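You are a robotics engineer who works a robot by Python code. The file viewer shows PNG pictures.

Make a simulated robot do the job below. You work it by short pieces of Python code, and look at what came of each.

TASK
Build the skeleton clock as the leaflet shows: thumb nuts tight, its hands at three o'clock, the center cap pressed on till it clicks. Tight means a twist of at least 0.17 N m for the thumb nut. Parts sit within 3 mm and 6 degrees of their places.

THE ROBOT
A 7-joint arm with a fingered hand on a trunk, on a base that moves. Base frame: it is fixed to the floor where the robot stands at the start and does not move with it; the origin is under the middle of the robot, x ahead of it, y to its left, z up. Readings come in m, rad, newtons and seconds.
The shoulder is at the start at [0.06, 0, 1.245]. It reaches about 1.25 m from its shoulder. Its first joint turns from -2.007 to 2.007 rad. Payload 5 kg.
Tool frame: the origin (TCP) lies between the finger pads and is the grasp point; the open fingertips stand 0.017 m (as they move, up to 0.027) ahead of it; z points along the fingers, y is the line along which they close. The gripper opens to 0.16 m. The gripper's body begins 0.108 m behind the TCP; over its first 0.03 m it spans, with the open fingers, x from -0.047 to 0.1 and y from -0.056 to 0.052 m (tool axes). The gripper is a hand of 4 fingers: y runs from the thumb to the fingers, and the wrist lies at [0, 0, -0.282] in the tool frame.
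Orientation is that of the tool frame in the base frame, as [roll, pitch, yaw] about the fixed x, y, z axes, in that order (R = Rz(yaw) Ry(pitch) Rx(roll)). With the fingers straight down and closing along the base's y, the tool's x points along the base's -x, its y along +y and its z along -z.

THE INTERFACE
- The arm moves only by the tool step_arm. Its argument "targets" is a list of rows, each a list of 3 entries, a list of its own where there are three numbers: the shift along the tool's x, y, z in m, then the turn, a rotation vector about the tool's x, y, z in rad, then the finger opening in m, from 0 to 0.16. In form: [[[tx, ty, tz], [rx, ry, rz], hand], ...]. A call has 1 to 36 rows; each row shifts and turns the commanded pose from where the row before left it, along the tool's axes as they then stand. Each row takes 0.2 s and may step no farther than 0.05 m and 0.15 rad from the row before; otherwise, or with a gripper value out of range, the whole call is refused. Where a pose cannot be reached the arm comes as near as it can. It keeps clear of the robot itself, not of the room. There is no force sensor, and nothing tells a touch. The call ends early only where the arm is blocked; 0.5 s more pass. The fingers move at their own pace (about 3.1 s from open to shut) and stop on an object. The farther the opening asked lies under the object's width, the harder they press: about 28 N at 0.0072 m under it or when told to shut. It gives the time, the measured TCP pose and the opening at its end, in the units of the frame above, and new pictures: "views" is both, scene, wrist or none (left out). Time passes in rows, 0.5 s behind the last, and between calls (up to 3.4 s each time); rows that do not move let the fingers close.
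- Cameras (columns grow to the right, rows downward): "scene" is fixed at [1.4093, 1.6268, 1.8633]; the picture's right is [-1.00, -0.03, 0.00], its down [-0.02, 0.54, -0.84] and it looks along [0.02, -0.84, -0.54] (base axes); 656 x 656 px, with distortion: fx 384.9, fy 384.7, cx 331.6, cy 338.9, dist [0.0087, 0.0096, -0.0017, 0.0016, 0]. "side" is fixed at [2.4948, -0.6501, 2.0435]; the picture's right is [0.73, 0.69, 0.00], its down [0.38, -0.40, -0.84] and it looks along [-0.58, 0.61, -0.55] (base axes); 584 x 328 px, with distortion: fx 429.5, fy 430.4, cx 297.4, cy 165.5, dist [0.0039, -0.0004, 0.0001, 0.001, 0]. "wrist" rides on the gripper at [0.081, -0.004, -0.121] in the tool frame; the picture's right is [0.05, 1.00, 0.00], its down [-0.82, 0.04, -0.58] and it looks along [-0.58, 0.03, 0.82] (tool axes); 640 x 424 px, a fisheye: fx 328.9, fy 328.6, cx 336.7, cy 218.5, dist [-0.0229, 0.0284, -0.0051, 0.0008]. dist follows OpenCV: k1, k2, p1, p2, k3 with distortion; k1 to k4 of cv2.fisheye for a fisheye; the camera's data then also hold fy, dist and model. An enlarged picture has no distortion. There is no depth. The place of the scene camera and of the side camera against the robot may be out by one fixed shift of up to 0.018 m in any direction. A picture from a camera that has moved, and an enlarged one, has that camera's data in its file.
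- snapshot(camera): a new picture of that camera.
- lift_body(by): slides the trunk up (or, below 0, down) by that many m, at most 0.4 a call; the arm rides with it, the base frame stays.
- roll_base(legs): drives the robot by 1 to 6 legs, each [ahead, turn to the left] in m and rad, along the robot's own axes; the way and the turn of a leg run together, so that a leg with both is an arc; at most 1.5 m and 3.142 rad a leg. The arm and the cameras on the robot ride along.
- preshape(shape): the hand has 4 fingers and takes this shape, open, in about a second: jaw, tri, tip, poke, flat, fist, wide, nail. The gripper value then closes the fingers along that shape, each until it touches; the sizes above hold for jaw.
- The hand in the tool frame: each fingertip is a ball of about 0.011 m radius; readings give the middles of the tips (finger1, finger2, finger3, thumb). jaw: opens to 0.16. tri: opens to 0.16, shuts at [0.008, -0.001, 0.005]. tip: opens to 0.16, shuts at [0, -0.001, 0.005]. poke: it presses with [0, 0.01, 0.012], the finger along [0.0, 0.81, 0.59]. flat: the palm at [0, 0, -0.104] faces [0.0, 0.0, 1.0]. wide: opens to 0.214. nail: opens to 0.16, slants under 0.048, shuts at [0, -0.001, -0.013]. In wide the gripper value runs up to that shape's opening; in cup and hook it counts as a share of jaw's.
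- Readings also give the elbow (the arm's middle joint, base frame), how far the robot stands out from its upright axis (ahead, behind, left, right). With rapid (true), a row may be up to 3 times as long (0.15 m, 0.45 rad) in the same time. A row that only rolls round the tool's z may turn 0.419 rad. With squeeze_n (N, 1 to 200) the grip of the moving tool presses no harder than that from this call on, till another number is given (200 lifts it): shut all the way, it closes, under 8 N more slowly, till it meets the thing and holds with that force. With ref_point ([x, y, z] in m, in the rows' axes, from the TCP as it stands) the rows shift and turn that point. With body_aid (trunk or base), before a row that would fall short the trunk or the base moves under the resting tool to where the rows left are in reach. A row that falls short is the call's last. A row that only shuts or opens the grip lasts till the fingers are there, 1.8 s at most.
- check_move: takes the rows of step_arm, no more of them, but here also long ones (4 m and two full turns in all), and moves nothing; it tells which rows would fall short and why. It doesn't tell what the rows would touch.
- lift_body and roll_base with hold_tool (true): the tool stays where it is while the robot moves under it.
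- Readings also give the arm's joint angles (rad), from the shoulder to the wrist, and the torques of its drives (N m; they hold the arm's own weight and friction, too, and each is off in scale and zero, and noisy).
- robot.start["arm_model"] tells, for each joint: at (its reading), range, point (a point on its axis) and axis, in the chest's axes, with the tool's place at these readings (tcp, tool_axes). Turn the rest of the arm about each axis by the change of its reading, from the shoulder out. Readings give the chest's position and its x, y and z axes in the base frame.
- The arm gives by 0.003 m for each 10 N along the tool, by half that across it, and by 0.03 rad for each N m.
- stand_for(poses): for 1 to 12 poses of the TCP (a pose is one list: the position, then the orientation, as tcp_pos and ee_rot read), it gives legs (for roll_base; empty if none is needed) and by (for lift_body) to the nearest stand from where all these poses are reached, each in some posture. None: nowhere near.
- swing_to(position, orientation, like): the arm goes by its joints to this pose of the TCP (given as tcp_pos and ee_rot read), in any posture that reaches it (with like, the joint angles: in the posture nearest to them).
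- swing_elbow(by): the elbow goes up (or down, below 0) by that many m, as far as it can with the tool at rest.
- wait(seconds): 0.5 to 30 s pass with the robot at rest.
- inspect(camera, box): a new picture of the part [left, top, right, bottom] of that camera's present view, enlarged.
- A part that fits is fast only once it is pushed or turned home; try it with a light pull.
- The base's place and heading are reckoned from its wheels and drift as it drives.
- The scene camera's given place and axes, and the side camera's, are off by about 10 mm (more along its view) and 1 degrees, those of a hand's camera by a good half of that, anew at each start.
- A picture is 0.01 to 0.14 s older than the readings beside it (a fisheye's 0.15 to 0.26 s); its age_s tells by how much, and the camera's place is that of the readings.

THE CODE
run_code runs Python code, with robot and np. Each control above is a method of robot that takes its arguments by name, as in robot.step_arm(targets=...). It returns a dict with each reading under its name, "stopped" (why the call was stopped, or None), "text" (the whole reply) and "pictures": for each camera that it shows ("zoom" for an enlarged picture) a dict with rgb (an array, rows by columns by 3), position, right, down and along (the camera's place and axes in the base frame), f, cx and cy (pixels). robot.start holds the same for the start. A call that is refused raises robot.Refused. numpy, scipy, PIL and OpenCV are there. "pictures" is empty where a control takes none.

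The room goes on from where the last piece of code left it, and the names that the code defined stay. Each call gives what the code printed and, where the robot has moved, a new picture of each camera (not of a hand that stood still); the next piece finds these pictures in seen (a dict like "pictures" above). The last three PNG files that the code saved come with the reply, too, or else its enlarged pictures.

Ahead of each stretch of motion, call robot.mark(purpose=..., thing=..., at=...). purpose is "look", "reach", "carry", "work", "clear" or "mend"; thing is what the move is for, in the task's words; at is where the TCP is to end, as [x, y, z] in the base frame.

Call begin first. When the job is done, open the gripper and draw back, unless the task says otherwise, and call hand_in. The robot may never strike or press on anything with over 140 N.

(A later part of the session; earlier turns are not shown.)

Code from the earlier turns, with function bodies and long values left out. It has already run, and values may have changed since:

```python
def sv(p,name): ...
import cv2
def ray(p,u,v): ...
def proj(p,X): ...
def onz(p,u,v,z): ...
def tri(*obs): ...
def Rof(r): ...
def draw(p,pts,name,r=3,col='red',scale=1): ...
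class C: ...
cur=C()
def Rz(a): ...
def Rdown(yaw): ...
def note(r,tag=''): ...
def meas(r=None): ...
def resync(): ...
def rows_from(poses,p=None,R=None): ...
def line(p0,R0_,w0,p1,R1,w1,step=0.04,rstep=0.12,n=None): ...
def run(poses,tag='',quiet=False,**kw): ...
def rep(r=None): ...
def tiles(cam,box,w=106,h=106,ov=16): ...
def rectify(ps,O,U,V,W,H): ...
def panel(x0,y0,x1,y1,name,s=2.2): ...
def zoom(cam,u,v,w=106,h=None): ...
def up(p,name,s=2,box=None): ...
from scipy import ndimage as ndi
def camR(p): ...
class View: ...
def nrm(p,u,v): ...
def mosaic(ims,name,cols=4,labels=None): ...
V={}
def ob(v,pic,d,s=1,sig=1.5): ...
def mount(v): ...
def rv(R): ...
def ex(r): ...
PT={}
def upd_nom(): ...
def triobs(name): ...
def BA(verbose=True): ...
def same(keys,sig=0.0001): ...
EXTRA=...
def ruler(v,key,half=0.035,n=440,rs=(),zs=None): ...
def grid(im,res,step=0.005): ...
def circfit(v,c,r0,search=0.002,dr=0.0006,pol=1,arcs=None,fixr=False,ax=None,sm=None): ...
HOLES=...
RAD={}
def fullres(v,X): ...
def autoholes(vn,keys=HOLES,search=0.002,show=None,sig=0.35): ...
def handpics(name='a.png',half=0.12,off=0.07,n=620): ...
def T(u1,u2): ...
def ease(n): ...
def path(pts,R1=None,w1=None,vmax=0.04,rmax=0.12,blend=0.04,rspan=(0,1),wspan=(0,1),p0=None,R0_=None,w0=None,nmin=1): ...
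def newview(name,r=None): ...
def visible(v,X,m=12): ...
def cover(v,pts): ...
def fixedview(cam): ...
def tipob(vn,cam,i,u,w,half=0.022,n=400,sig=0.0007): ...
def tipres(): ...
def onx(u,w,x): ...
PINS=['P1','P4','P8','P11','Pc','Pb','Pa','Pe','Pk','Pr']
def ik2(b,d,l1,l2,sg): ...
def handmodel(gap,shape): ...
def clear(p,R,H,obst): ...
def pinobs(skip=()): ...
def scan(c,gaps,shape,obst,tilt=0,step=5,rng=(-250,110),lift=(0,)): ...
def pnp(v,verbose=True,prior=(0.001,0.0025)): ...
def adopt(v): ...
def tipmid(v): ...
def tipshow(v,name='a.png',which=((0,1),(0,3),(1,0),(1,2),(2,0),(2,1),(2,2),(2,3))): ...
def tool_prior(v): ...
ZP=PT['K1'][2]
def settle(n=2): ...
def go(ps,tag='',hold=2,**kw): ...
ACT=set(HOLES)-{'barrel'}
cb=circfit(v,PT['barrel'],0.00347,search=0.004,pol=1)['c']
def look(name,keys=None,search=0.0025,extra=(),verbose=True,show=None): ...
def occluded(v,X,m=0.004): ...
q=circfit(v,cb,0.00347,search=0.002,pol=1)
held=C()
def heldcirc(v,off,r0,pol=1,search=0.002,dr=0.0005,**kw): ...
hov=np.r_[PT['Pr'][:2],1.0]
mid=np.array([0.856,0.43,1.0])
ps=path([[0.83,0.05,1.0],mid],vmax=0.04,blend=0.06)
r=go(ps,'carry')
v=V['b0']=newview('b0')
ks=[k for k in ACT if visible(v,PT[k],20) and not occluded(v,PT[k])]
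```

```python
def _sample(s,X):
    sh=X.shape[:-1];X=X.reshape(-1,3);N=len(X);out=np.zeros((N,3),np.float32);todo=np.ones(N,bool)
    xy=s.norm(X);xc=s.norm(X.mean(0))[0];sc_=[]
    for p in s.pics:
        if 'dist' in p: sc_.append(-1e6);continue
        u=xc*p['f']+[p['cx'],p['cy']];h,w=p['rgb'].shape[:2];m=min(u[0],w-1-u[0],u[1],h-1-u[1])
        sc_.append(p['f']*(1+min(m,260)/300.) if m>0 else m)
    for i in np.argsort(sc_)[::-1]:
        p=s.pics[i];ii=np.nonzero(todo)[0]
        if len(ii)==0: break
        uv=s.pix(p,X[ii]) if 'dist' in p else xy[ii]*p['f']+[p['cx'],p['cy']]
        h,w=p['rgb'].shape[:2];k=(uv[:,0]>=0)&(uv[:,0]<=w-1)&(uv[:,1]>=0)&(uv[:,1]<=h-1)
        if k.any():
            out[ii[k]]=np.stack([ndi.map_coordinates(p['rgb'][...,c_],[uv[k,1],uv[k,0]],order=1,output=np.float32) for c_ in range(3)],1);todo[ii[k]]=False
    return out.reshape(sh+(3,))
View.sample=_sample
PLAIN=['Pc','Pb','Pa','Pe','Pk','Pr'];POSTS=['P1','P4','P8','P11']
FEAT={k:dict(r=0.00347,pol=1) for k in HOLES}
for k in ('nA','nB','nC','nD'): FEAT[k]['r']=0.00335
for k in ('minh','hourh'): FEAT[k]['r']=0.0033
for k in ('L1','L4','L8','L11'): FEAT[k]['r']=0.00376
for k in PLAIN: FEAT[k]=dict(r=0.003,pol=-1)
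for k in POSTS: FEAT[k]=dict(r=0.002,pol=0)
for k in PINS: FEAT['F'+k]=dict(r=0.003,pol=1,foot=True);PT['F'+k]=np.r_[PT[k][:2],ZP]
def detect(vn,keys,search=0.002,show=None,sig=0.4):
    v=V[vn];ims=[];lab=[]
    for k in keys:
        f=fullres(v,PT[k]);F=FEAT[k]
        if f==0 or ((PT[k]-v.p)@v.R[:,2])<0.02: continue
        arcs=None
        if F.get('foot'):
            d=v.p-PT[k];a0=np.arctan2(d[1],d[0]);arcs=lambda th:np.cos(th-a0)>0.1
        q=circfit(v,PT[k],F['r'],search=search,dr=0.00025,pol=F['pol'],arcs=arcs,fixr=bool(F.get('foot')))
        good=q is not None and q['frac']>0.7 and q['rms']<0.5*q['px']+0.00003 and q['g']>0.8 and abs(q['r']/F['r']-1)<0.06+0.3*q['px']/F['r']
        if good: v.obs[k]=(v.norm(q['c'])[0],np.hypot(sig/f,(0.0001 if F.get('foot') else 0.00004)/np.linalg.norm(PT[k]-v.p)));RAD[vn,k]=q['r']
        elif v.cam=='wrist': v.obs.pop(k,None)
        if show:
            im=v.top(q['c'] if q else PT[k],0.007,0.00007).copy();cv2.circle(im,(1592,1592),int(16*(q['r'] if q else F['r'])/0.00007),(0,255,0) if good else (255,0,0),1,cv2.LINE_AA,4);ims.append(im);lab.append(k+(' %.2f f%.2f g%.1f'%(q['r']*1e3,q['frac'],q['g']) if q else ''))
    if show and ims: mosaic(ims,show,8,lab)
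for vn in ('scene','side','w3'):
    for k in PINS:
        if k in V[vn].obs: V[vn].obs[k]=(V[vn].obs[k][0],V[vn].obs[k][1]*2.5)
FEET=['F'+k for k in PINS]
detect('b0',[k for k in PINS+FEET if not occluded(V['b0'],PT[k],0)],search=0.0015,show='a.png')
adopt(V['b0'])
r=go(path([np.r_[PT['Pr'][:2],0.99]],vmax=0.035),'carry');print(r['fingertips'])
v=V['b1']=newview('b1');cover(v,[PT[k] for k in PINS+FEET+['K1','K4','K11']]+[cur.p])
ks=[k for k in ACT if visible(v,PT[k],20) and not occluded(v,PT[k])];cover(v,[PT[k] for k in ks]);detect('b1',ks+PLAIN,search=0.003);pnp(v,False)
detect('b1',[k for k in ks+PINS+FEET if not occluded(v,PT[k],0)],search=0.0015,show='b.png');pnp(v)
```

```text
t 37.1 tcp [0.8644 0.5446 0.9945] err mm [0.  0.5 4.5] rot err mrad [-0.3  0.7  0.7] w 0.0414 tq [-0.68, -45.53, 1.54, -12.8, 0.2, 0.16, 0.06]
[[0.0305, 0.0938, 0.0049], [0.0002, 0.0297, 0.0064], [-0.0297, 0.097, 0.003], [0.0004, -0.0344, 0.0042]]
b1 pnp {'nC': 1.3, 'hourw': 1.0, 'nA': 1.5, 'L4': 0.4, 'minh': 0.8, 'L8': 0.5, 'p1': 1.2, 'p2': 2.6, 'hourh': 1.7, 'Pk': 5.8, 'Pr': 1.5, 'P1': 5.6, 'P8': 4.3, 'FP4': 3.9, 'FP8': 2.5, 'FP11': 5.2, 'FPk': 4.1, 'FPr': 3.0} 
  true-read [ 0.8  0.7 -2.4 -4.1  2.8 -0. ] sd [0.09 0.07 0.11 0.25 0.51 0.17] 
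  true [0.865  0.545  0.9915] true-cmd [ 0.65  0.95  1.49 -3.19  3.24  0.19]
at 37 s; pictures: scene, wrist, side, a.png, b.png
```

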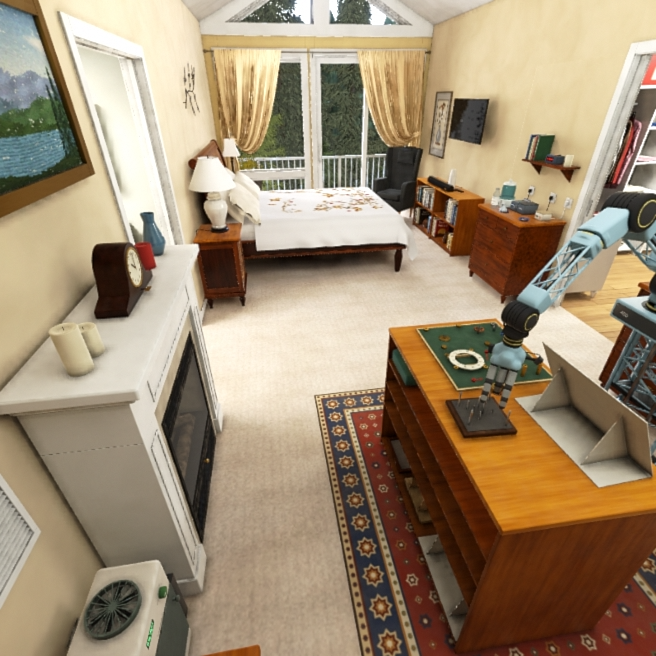

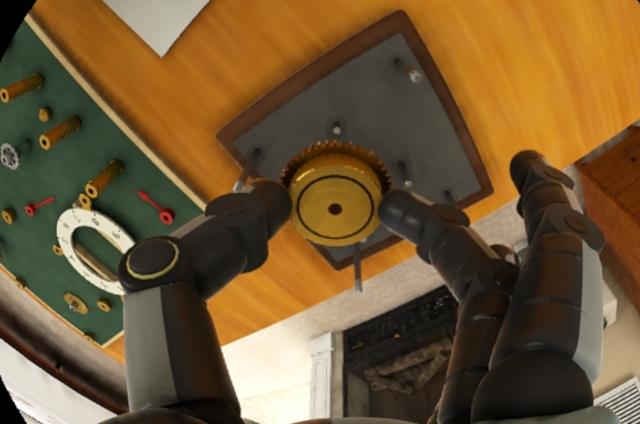

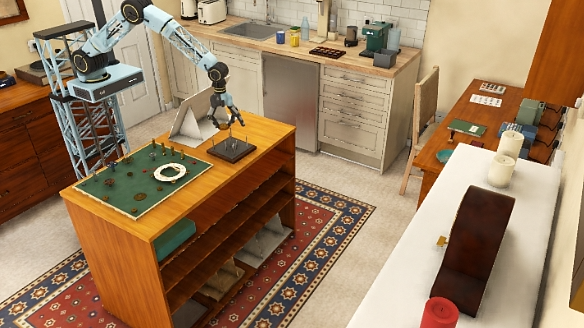

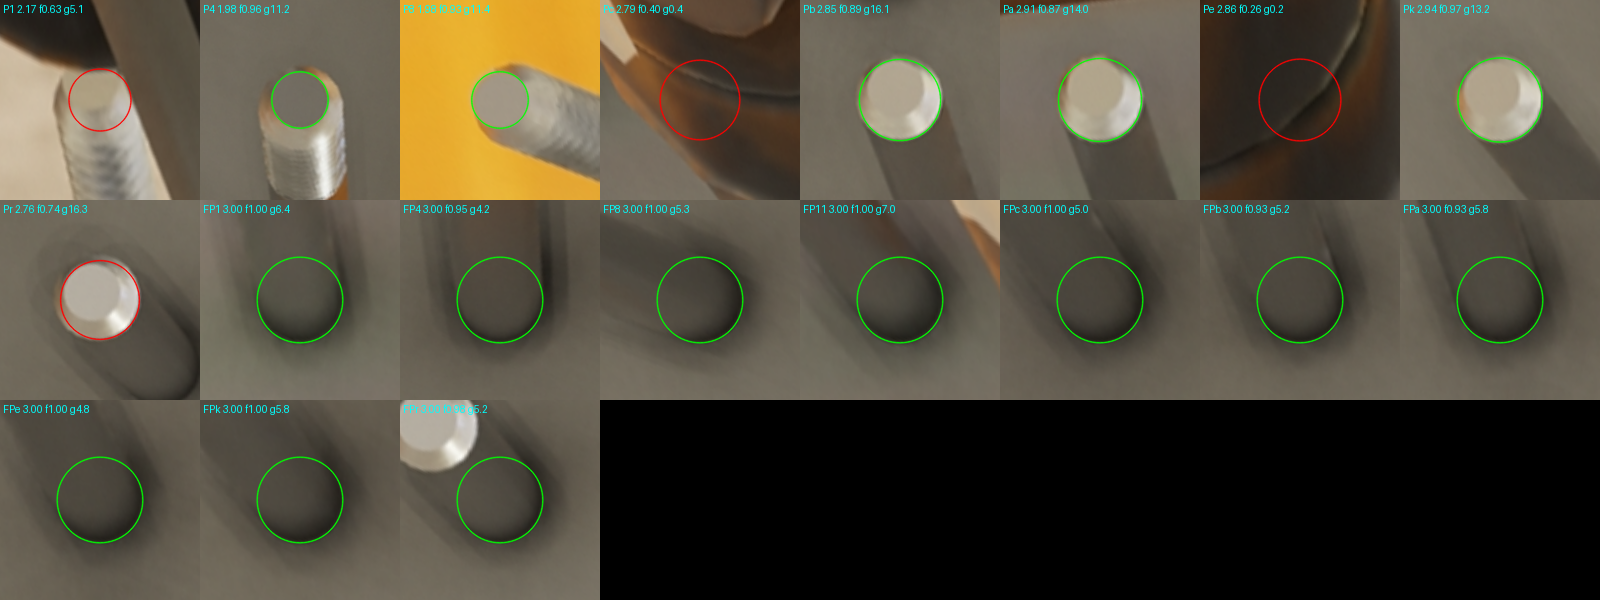

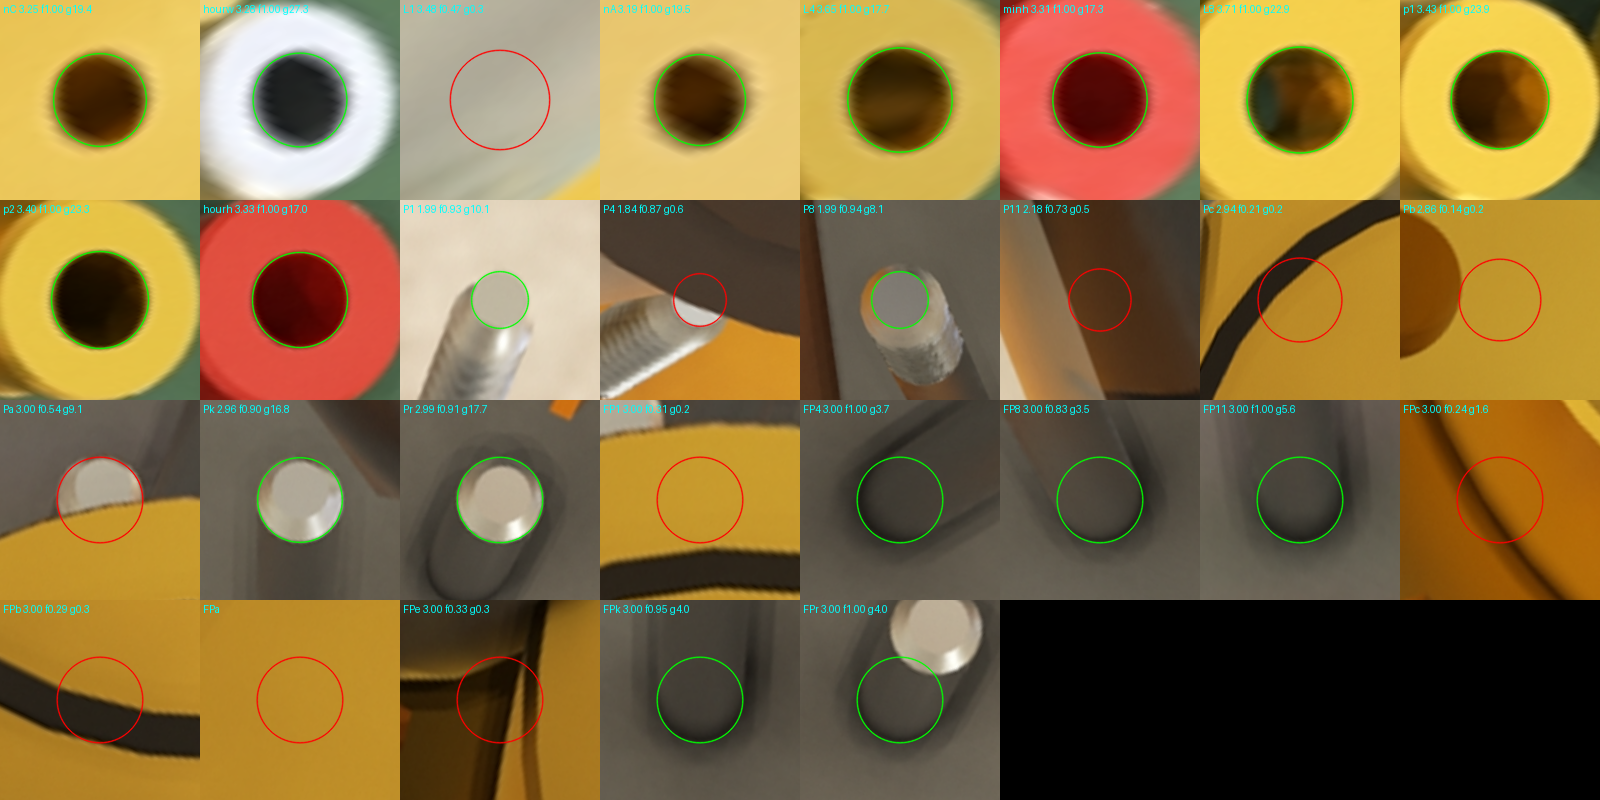

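```python
for k in PLAIN: FEAT[k]['foot']=True;FEAT[k]['sharp']=True
def detect(vn,keys,search=0.002,show=None,sig=0.4):
    v=V[vn];ims=[];lab=[]
    for k in keys:
        f=fullres(v,PT[k]);F=FEAT[k]
        if f==0 or ((PT[k]-v.p)@v.R[:,2])<0.02: continue
        arcs=None
        if F.get('foot'):
            d=v.p-PT[k];a0=np.arctan2(d[1],d[0]);lim=-0.15 if F.get('sharp') else 0.1;arcs=lambda th:np.cos(th-a0)>lim
        q=circfit(v,PT[k],F['r'],search=search,dr=0.00025,pol=F['pol'],arcs=arcs,fixr=bool(F.get('foot')))
        good=q is not None and q['frac']>0.75 and q['rms']<0.5*q['px']+0.00003 and q['g']>(2.0 if F.get('foot') else 1.2) and abs(q['r']/F['r']-1)<0.06+0.3*q['px']/F['r']
        if good: v.obs[k]=(v.norm(q['c'])[0],np.hypot(sig/f,(0.0001 if F.get('foot') and not F.get('sharp') else 0.00005)/np.linalg.norm(PT[k]-v.p)));RAD[vn,k]=q['r']
        elif v.cam=='wrist': v.obs.pop(k,None)
        if show:
            im=v.top(q['c'] if q else PT[k],0.007,0.00007).copy();cv2.circle(im,(1592,1592),int(16*(q['r'] if q else F['r'])/0.00007),(0,255,0) if good else (255,0,0),1,cv2.LINE_AA,4);ims.append(im);lab.append(k+(' %.2f f%.2f g%.1f'%(q['r']*1e3,q['frac'],q['g']) if q else ''))
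    if show and ims: mosaic(ims,show,8,lab)
detect('b0',['Pb','Pa','Pk','Pr'],search=0.0015);detect('b1',['Pk','Pr'],search=0.0015)
detect('w3',['Pb','Pa','Pe','Pr','FP4','FPr','FPb','FPa','FPc','FP1'],search=0.0012,show='a.png')
def footres():
    ks=[k for k in PINS];z=np.array([PT['F'+k][2] for k in ks]+[PT['K1'][2]])
    return np.r_[np.concatenate([(PT['F'+k]-PT[k])[:2] for k in ks]),z-z.mean()]/0.00003
EXTRA.append(footres);EXTRA.append(same(['minh','hourh'],0.00005))
for k in ('w6',): V.pop(k,None)
import time;t0=time.time();BA();print(time.time()-t0)
ZM=PT['hourh'][2]-0.008; ZP=PT['K1'][2];print(ZM,ZP)
for k in PINS: print(k,PT[k],np.round((PT[k]-PT['FPc'])*1e3,2))
```

```text
cost 57.4 n 362 HE dp mm [ 5.96 -1.36 -5.68] +- [0.32 0.29 0.35] dr mrad [ -2.5   8.1 -10.5] +- [0.7 1.1 1.2] odo [-0.7  1.7  6.4  0.9  1.7  1.3]
scene 34 rms 0.59 d [  0.9   4.5   4.2 -10.3  -7.1   8.3] []
side 33 rms 0.8 d [ 4.6  3.5  0.1  0.4 -3.3 -8.5] []
w0 12 rms 0.36 d [ 0.9  5.9  0.3  2.1 -0.9  6.6] []
w1 17 rms 0.26 d [-0.5  5.4  1.3  0.5 -2.   6.6] []
w2 17 rms 0.22 d [ 0.3  2.3  0.4 -1.2 -1.2  1.3] []
w3 31 rms 0.61 d [ 0.2 -0.9 -1.2  1.6  0.7  0.7] []
w4 7 rms 0.46 d [-0.2 -0.  -2.   1.3  0.9  0.4] []
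w5b 4 rms 0.28 d [-0.  -0.1  1.1  0.4  0.2 -0.1] []
w7 5 rms 0.12 d [ 0.3  0.4 -0.7  0.7 -0.6 -0.4] []
w8 4 rms 0.28 d [-0.3 -0.2  0.5  0.7  0.6 -0.1] []
w9 5 rms 0.22 d [-0.6  0.7  1.   0.4 -1.4  0.7] []
b0 27 rms 0.45 d [ 1.  -0.8  0.6 -0.6  0.3 -0.9] []
b1 18 rms 0.3 d [-0.3  0.9 -1.5 -2.7  1.9  0.5] []
4.263627529144287
0.8519901738270237 0.866803136187645
P1 [0.9784 0.5096 0.9369] [ 78.22 -39.67  70.05]
P4 [0.854  0.4742 0.9368] [-46.19 -75.1   69.97]
P8 [0.8353 0.6089 0.9368] [-64.88  59.62  70.  ]
P11 [0.9647 0.6087 0.9368] [64.49 59.43 70.01]
Pc [0.9002 0.5493 0.954 ] [ 0.   -0.   87.17]
Pb [0.9072 0.5139 0.9167] [  6.92 -35.4   49.84]
Pa [0.9497 0.5268 0.9078] [ 49.46 -22.46  41.01]
Pe [0.9378 0.5544 0.9086] [37.57  5.15 41.79]
Pk [0.9188 0.5789 0.9029] [18.6  29.62 36.05]
Pr [0.8636 0.5441 0.8819] [-36.68  -5.12  15.05]
at 37 s; pictures: a.png
```

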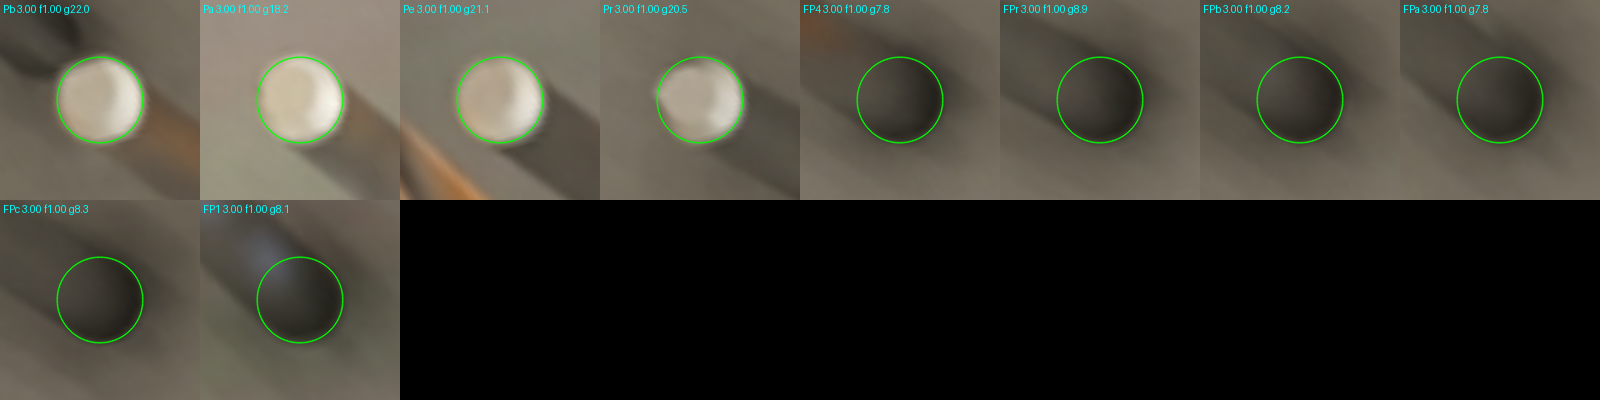

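```python
def handmodel(gap,shape='tip',idle=(0,0.12,0.25)):
    zt=0.005;af=np.radians(np.interp(gap,[0.01,0.06,0.16],[55,35,0]));at=np.radians(np.interp(gap,[0.01,0.06,0.16],[30,12,-20]))
    out=[]
    def chain(x,pts,rs,g):
        for i in range(len(pts)-1):
            for t in np.linspace(0,1,9): out.append([x,*(pts[i]+(pts[i+1]-pts[i])*t),rs[i]+(rs[i+1]-rs[i])*t,g if i==len(pts)-2 else 1])
    for sg,al,b,l1,rt,z_,rs in ((1,af,np.array([0.04,-0.112]),0.063,0.011,0.0065,[0.013,0.0135,0.012,0.011]),(-1,at,np.array([-0.04,-0.112]),0.060,0.013,0.004,[0.014,0.015,0.014,0.013])):
        t=np.array([sg*(gap/2+rt),z_]);d=t+0.024*np.array([sg*np.sin(al),-np.cos(al)])
        chain(0,[b,ik2(b,d,l1,0.041,sg),d,t],rs,0)
    b=np.array([0.04,-0.112])
    for a_ in idle:
        Q=np.array([[np.cos(a_),-np.sin(a_)],[np.sin(a_),np.cos(a_)]])
        for x in (-0.03,0.03): chain(x,[b]+[b+Q@(np.array(q)-b) for q in ([0.080,-0.064],[0.108,-0.033],[0.123,-0.014])],[0.013,0.0135,0.012,0.011],1)
    for x in np.linspace(-0.035,0.09,8):
        for y in ((-0.04,0,0.04) if x<0.04 else (0,)): out.append([x,y,-0.125,0.018,1])
    return np.array(out),zt
def scan(p,gaps,obst,tilt=0,step=5,rng=(-250,110),lift=(0,0.02,0.04),idle=(0,0.12,0.25),tips=True):
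    out=[];Hs=[handmodel(g,idle=idle)[0] for g in gaps]
    if not tips: Hs=[H[H[:,4]>0] for H in Hs]
    for a_ in np.arange(rng[0],rng[1],step):
        R=Rdown(np.radians(a_))@ex([0,np.radians(tilt),0])
        b=min(clear(np.array(p)+[0,0,l],R,H,obst) for H in Hs for l in lift)
        out.append((float(a_),round(float(b[0])*1e3,1),b[1]))
    return out
print(handmodel(0.05)[0][-30:-20,:3][-3:])
print(scan([*PT['Pr'][:2],ZP+0.021],(0.042,0.056),pinobs(['Pr']),step=2,rng=(-37,-18)))
v=V['w8'];q=circfit(v,cb,0.00347,search=0.002,pol=1);q2=circfit(v,np.r_[q['c'][:2],PT['barrel'][2]],0.00347,search=0.001,pol=1)
held.c=v.tR.T@(q2['c']-v.tp);held.a=v.tR.T@np.array([0,0,1.]);held.h=PT['barrel'][2]-ZM;print(held.c,held.a,held.h)
def follow(v,r0=0.00347,search=0.002,off=0):
    q=heldcirc(v,off,r0,search=search)
    if q and q['frac']>0.7: held.c=q['t']+held.a*off
def place_pose(xy,zb,R=None,at=1.0):
    """tool pose that stands the held part upright with its bottom at height zb over xy"""
    R=cur.R if R is None else R
    a=R@held.a;ax=np.cross(a,[0,0,1.]);R=ex(ax)@R
    return np.r_[xy[:2],zb]-R@(held.c-held.a*held.h),R
def status(v,xy,z0):
    b=v.tp+v.tR@(held.c-held.a*held.h);a=v.tR@held.a
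    print('bottom off axis mm',np.round((b[:2]-xy[:2])*1e3,2),'height over seat',round((b[2]-z0)*1e3,2),'tilt mrad',np.round(a[:2]*1e3,1));return b
v=V['b1'];follow(v);status(v,PT['Pr'],ZP)
```

```text
[[ 0.03    0.0913 -0.0076]
 [ 0.03    0.0925 -0.0048]
 [ 0.03    0.0937 -0.002 ]]
[(-37.0, -2.8, 'P11'), (-35.0, 1.0, 'P11'), (-33.0, 4.7, 'P11'), (-31.0, 8.5, 'P11'), (-29.0, 8.3, 'P4'), (-27.0, 6.3, 'P4'), (-25.0, 4.2, 'P4'), (-23.0, 2.2, 'P4'), (-21.0, 0.3, 'P4'), (-19.0, -1.6, 'P4')]
[-0.0013 -0.001   0.0052] [-0.0029 -0.0021 -1.    ] 0.015922745991882148
  circle 0 shift(tool mm) [-0.05 -0.03  0.  ] r 3.468 frac 1.0 rms 0.019
bottom off axis mm [ 0.87 -0.58] height over seat 104.49 tilt mrad [1.9 4.5]
at 37 s; pictures: none, as the robot has not moved
```

```python
ACT|=set(PINS+FEET)
held.discs=[(0,0.024),(0.013,0.029)];held.on=True
def hidden(v,X):
    if occluded(v,X,0.003): return True
    if held.on:
        for off,r_ in held.discs:
            c=v.tp+v.tR@(held.c-held.a*off);t=(c[2]-v.p[2])/(X[2]-v.p[2])
            if 0<t<1 and np.linalg.norm((v.p+t*(X-v.p)-c)[:2])<r_+0.003*t: return True
    for c,r_ in DISCS:
        t=(c[2]-v.p[2])/(X[2]-v.p[2])
        if 0<t<1 and c[2]>X[2]+0.0015 and np.linalg.norm((v.p+t*(X-v.p)-c)[:2])<r_+0.002: return True
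    return False
DISCS=[]
def occluded(v,X,m=0.004):
    f=np.array(v.read['fingertips']);a_=np.clip((0.123-f[0,1])/0.115,0,0.3)
    H,_=handmodel(min(max(v.read['width'],0.004),0.15),idle=(a_,));k=H[:,2]>-0.11;Cc=H[k,:3]@v.tR.T+v.tp;rr=H[k,3]
    d=X-v.p;L=np.linalg.norm(d);d/=L;t=np.clip((Cc-v.p)@d,0,L)
    return bool((np.linalg.norm(Cc-v.p-t[:,None]*d,axis=1)<rr+m-0.003).any())
def look(name,extra=(),search=0.003,verbose=True,show=None,nmax=11,keys=None):
    v=newview(name);ks=[k for k in (keys or sorted(ACT)) if visible(v,PT[k],14) and not hidden(v,PT[k])]
    ks=sorted(ks,key=lambda k:np.linalg.norm(PT[k]-v.p))[:nmax]
    cover(v,list(extra)+[PT[k] for k in ks]);V[name]=v
    strong=[k for k in ks if not (FEAT[k].get('foot') and not FEAT[k].get('sharp')) and FEAT[k]['pol']!=0]
    detect(name,strong if len(strong)>2 else ks,search=search);pnp(v,False)
    detect(name,ks,search=0.0012);pnp(v,False)
    for it in range(3):
        e={k:np.linalg.norm(v.norm(PT[k])[0]-v.obs[k][0])/np.hypot(v.obs[k][1],0.00008/np.linalg.norm(PT[k]-v.p)) for k in v.obs}
        if not e or max(e.values())<3.5: break
        k=max(e,key=e.get);print('  drop',k,round(e[k],1));v.obs.pop(k);pnp(v,False)
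    if show: keep=dict(v.obs);detect(name,ks,search=0.0012,show=show);v.obs=keep
    pnp(v,verbose);return v
adopt(V['b1']);tg,Rt=place_pose(PT['Pr'],ZP+0.0195,Rdown(np.radians(-30)))
r=go(path([tg+[0,0,0.07],tg],Rt,vmax=0.022,rspan=(0,0.3)),'down');print(r['fingertips'])
v=look('b2',extra=[cur.p],show='b.png');follow(v);heldcirc(v,0,0.0189);status(v,PT['Pr'],ZP)
hp=handpics(half=0.09,off=0.02,n=700)
```

```text
t 38.4 tcp [0.8594 0.5439 0.9085] err mm [-3.5 -1.8  1.1] rot err mrad [ 0.7 -1.7 -3. ] w 0.0414 tq [-0.44, -46.84, 0.56, -11.71, 0.06, 0.13, 0.09]
[[0.0305, 0.0938, 0.0049], [0.0002, 0.0297, 0.0064], [-0.0297, 0.097, 0.003], [0.0004, -0.0344, 0.0042]]
b2 pnp {'Pb': 1.3, 'Pe': 1.3, 'Pa': 0.3, 'p1': 0.6, 'P8': 0.6, 'FP8': 0.3, 'P1': 1.1, 'FPa': 0.2, 'FP1': 0.2} 
  true-read [ 1.2 -0.1 -1.2 -2.5  1.5  0.8] sd [0.09 0.04 0.12 0.8  0.73 0.5 ] 
  true [0.8608 0.5427 0.9068] true-cmd [-2.08 -3.03 -0.61 -2.05  1.18 -1.61]
  circle 0 shift(tool mm) [ 0.02 -0.   -0.  ] r 3.466 frac 1.0 rms 0.019
  circle 0 shift(tool mm) [ 0.01  0.05 -0.  ] r 18.819 frac 0.86 rms 0.056
bottom off axis mm [-2.13 -3.06] height over seat 18.89 tilt mrad [1.2 2. ]
at 38 s; pictures: scene, wrist, side, b.png, a.png
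```

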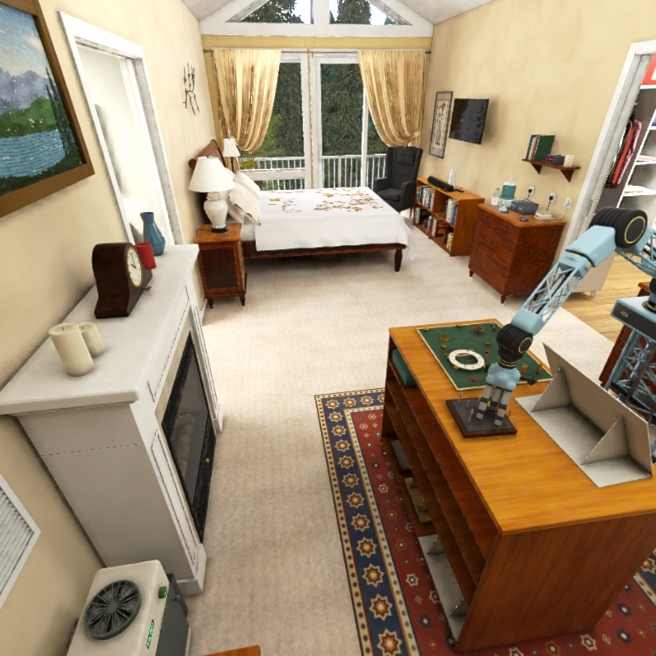

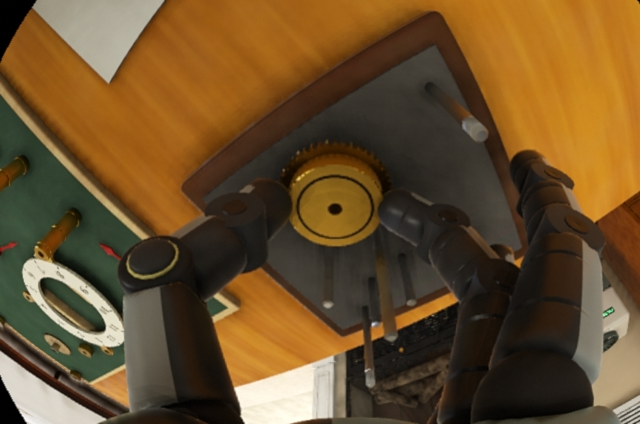

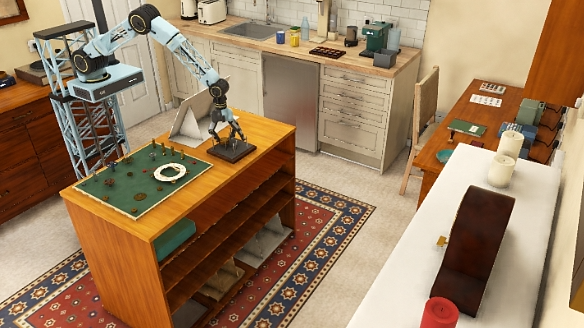

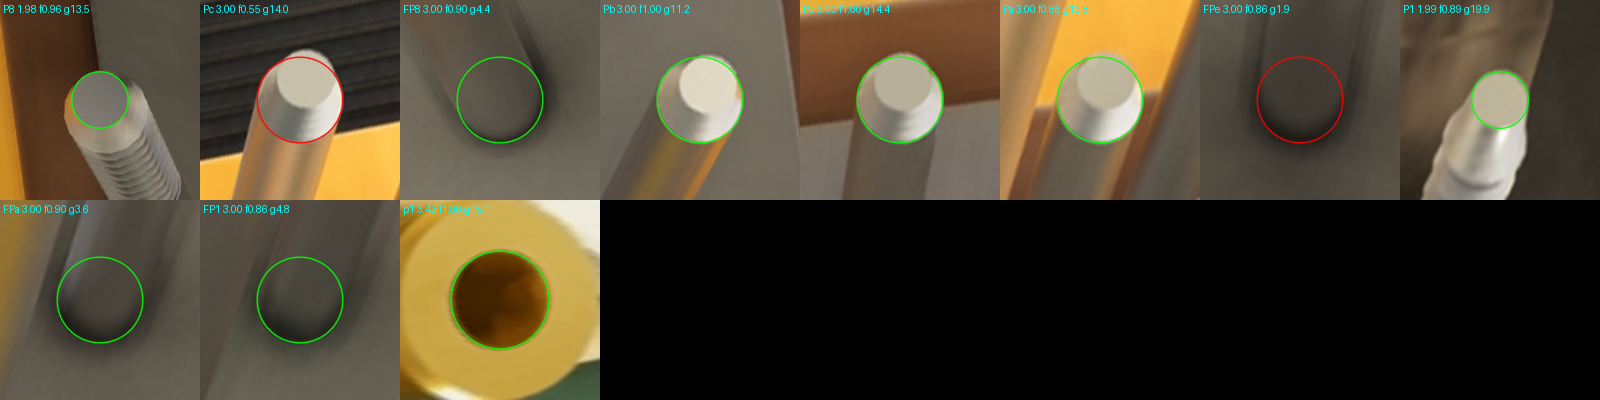

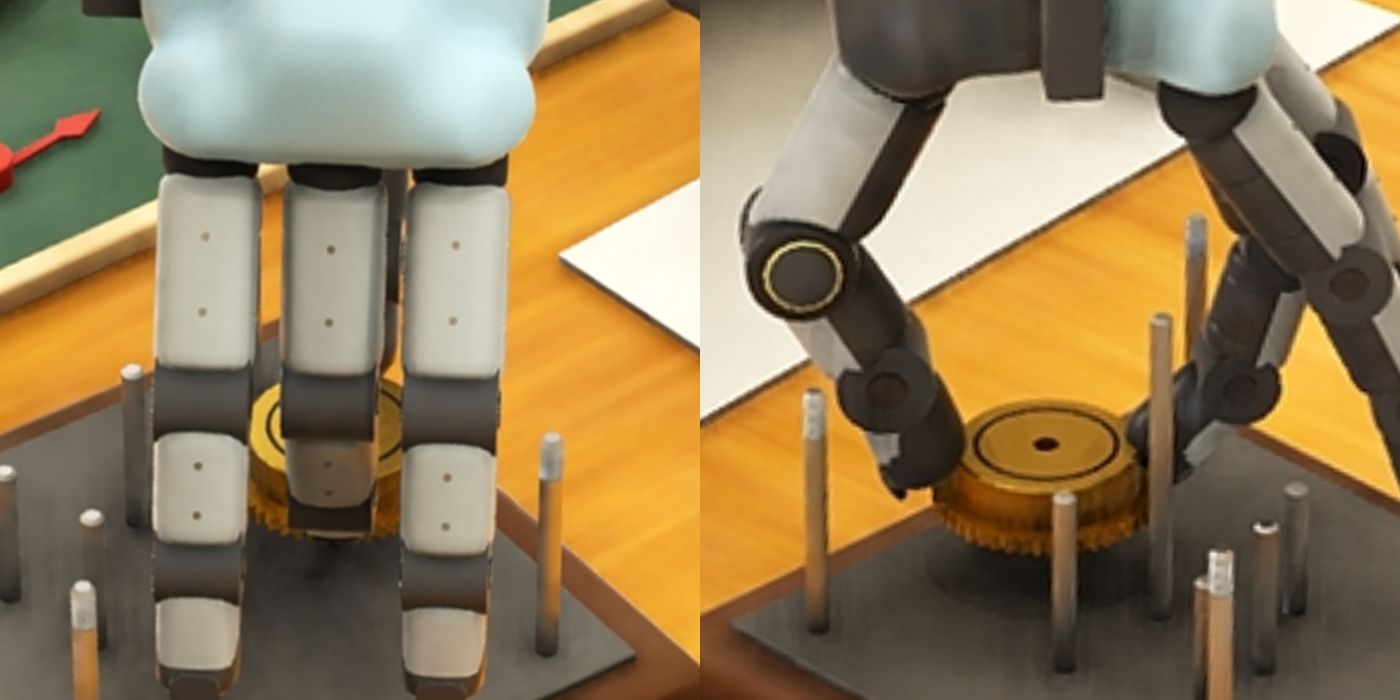

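```python
r=note(robot.wait(seconds=1.5),'wait');rep(r)
v=look('b3',extra=[cur.p]);follow(v);status(v,PT['Pr'],ZP);print(r['joint angles'],V['b2'].read['joint angles'],V['b1'].read['joint angles'])
```

```text
t 39.9 tcp [0.8594 0.544  0.9084] err mm [-3.5 -1.7  1. ] rot err mrad [ 0.7 -1.7 -3. ] w 0.0414 tq [-0.19, -46.9, 0.75, -11.86, 0.03, 0.18, 0.08]
b3 pnp {'Pb': 1.2, 'Pe': 1.3, 'Pa': 0.3, 'p1': 0.6, 'P8': 0.5, 'FP8': 0.4, 'P1': 1.0, 'FPa': 0.3, 'FP1': 0.1} 
  true-read [ 0.9  0.2 -0.2 -1.7 -0.2  1. ] sd [0.09 0.04 0.12 0.8  0.72 0.5 ] 
  true [0.8606 0.5431 0.9076] true-cmd [-2.29 -2.63  0.23 -1.06 -0.65 -1.36]
  circle 0 shift(tool mm) [ 0. -0. -0.] r 3.463 frac 1.0 rms 0.018
bottom off axis mm [-2.31 -2.65] height over seat 19.73 tilt mrad [-0.6  1.1]
[-0.12, 0.955, 0.145, 1.475, -0.183, 0.733, -0.501] [-0.12, 0.955, 0.145, 1.473, -0.183, 0.733, -0.499] [-0.11, 0.85, 0.164, 1.463, -0.168, 0.85, -0.52]
at 40 s; pictures: scene, wrist, side, 282_zoom.png, 283_zoom.png, 284_zoom.png
```

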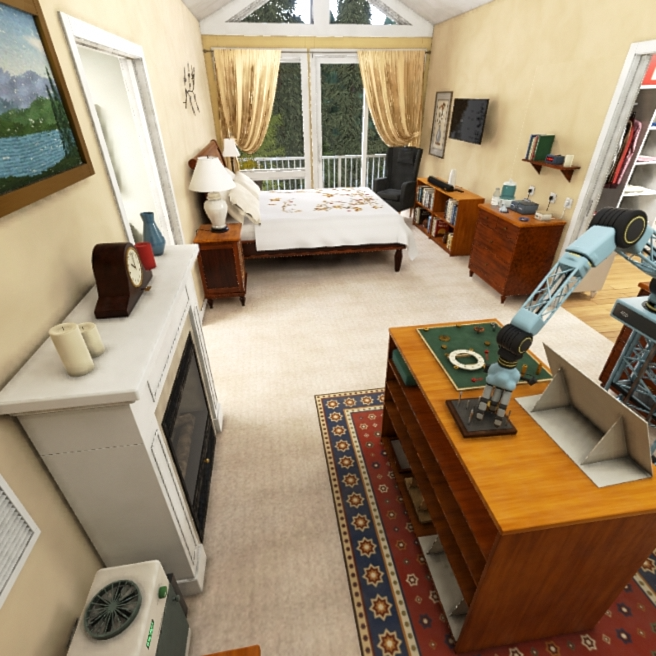

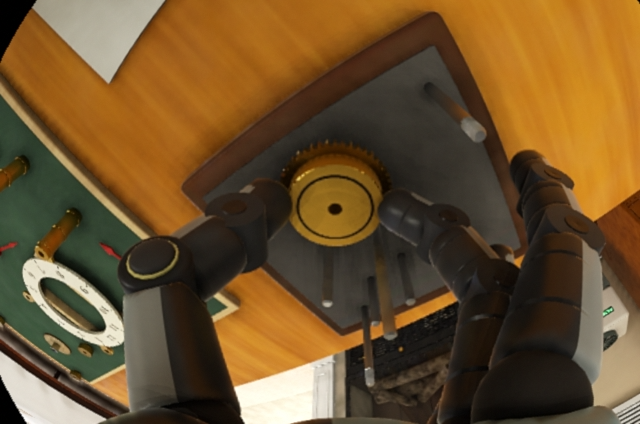

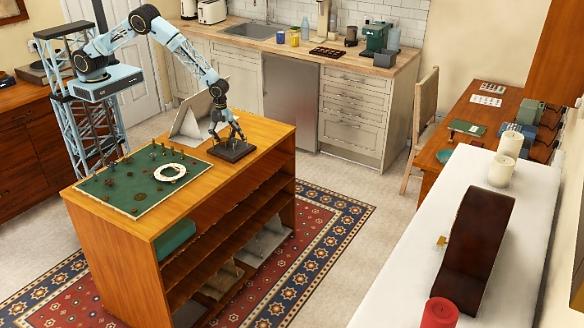

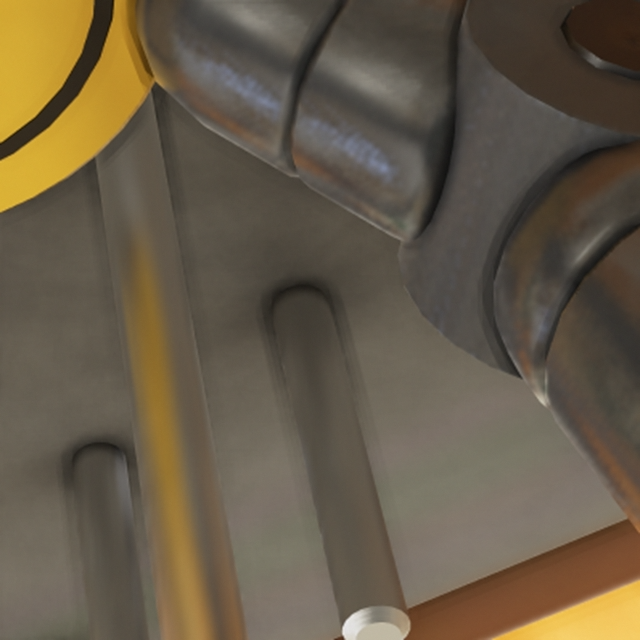

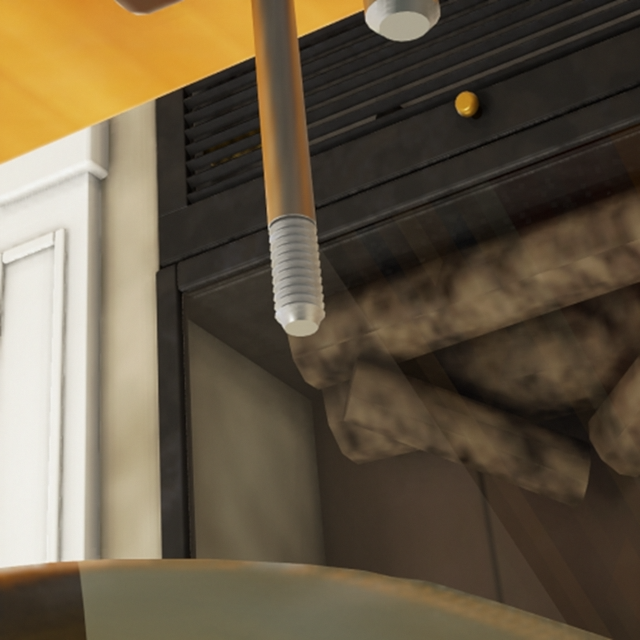

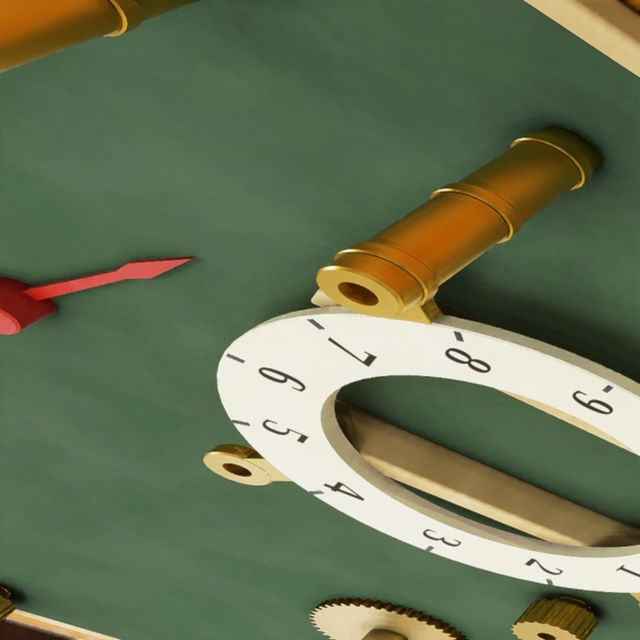

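```python
def nudge(v,xy,zb,level=False):
    adopt(v);tg,Rt=place_pose(xy,zb)
    if not level: Rt=cur.R;tg=np.r_[xy[:2],zb]-Rt@(held.c-held.a*held.h)
    return tg,Rt
tg,Rt=nudge(v,PT['Pr'],ZP+0.0178)
r=go(path([tg],Rt,nmin=2),'align',hold=3)
v=look('b4',extra=[cur.p],verbose=False);follow(v);status(v,PT['Pr'],ZP);print(r['joint angles'])
```

```text
t 40.9 tcp [0.8633 0.5467 0.9037] err mm [ 0.4  0.9 -2. ] rot err mrad [ 1.8 -1.1 -1.6] w 0.0414 tq [-0.28, -47.5, 0.74, -11.71, 0.08, 0.12, 0.09]
  circle 0 shift(tool mm) [-0.   -0.04  0.  ] r 3.464 frac 1.0 rms 0.016
bottom off axis mm [0.42 0.62] height over seat 16.61 tilt mrad [-1.  2.]
[-0.124, 0.965, 0.145, 1.459, -0.183, 0.737, -0.499]
at 41 s; pictures: scene, wrist, side, 295_zoom.png, 296_zoom.png, 297_zoom.png
```

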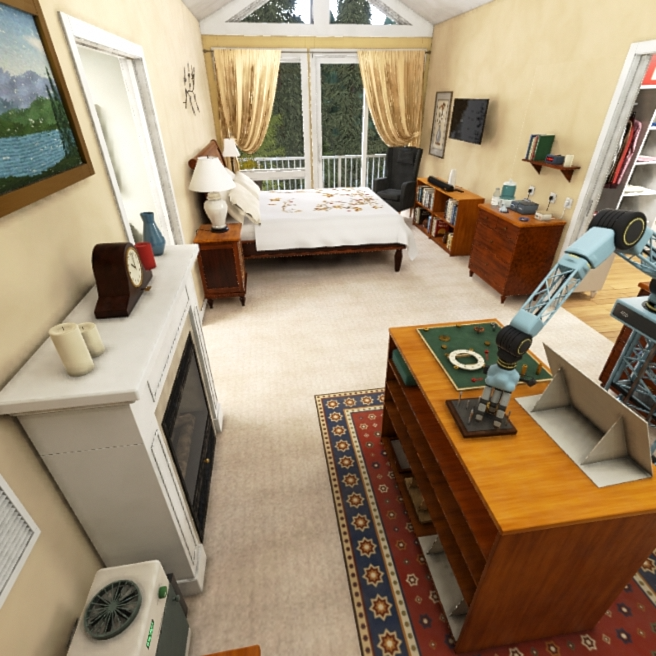

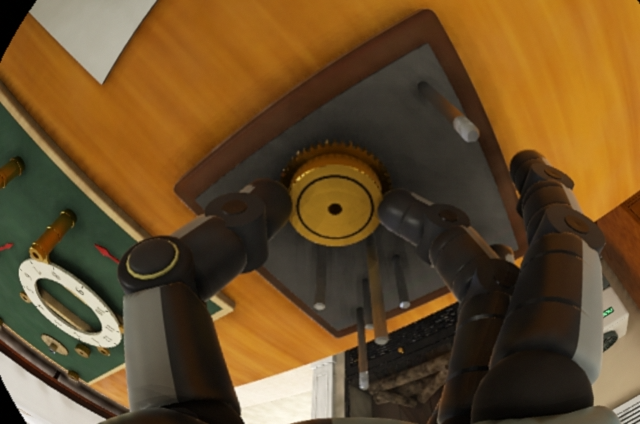

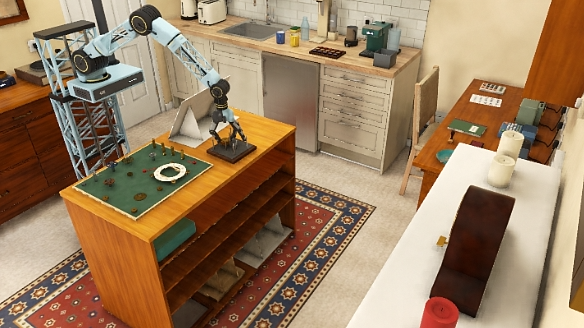

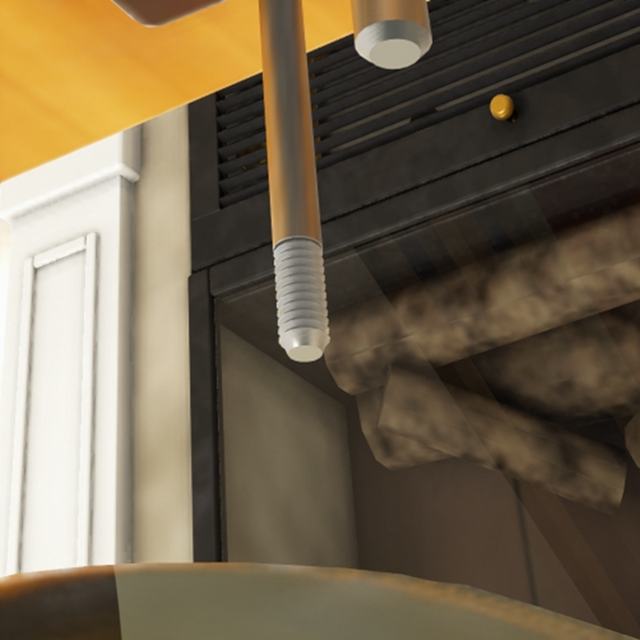

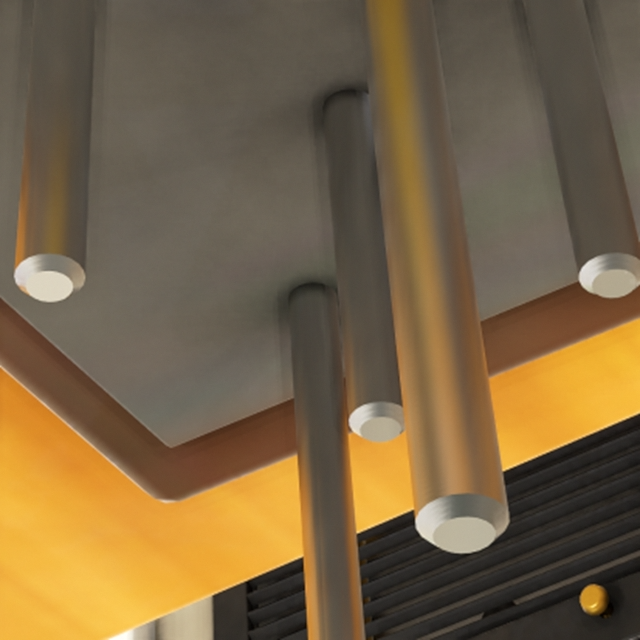

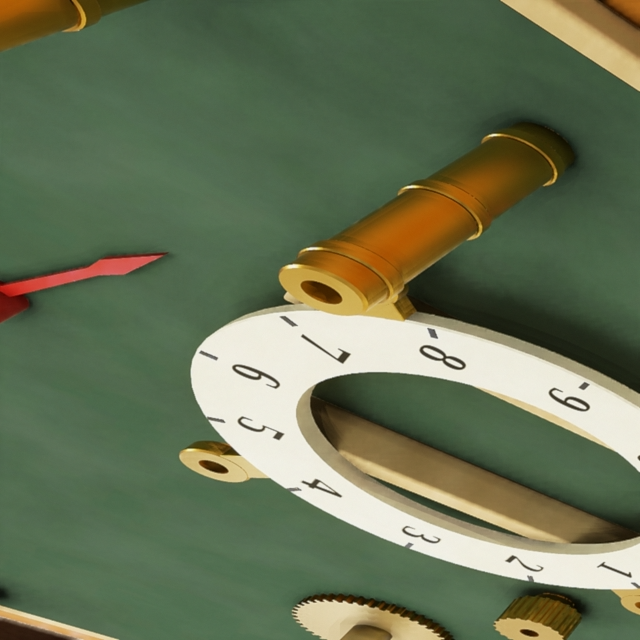

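```python
def pic(v,name='a.png',c=None,half=0.04,n=520,cams=('side',)):
    c=v.tp if c is None else c;ims=[v.virt(c,half,n)]
    for cam in cams:
        f=fixedview(cam);f.shoot(c);ims.append(f.virt(c,half,n))
    mosaic(ims,name,3)
robot.mark(purpose='carry',thing='barrel',at=[*PT['Pr'][:2],ZP+0.021])
adopt(v);tg,Rt=nudge(v,PT['Pr'],ZP+0.010)
r=go(path([tg+[0,0,0.005],tg],Rt,vmax=0.003,blend=0.001),'enter',hold=2)
v=look('b5',extra=[cur.p],verbose=False);follow(v);heldcirc(v,0,0.0189);status(v,PT['Pr'],ZP);pic(v)
```

```text
t 42.0 tcp [0.863  0.546  0.8981] err mm [0.1 0.2 0.2] rot err mrad [ 1.   0.3 -1.3] w 0.0414 tq [0.18, -47.84, -0.15, -12.42, -0.14, -0.18, 0.12]
  circle 0 shift(tool mm) [ 0.14 -0.03 -0.  ] r 3.404 frac 1.0 rms 0.07
  circle 0 shift(tool mm) [-0.6  -0.02  0.  ] r 18.994 frac 0.56 rms 0.089
bottom off axis mm [ 0.86 -0.36] height over seat 10.18 tilt mrad [-0.4  1.3]
at 42 s; pictures: scene, wrist, side, a.png
```

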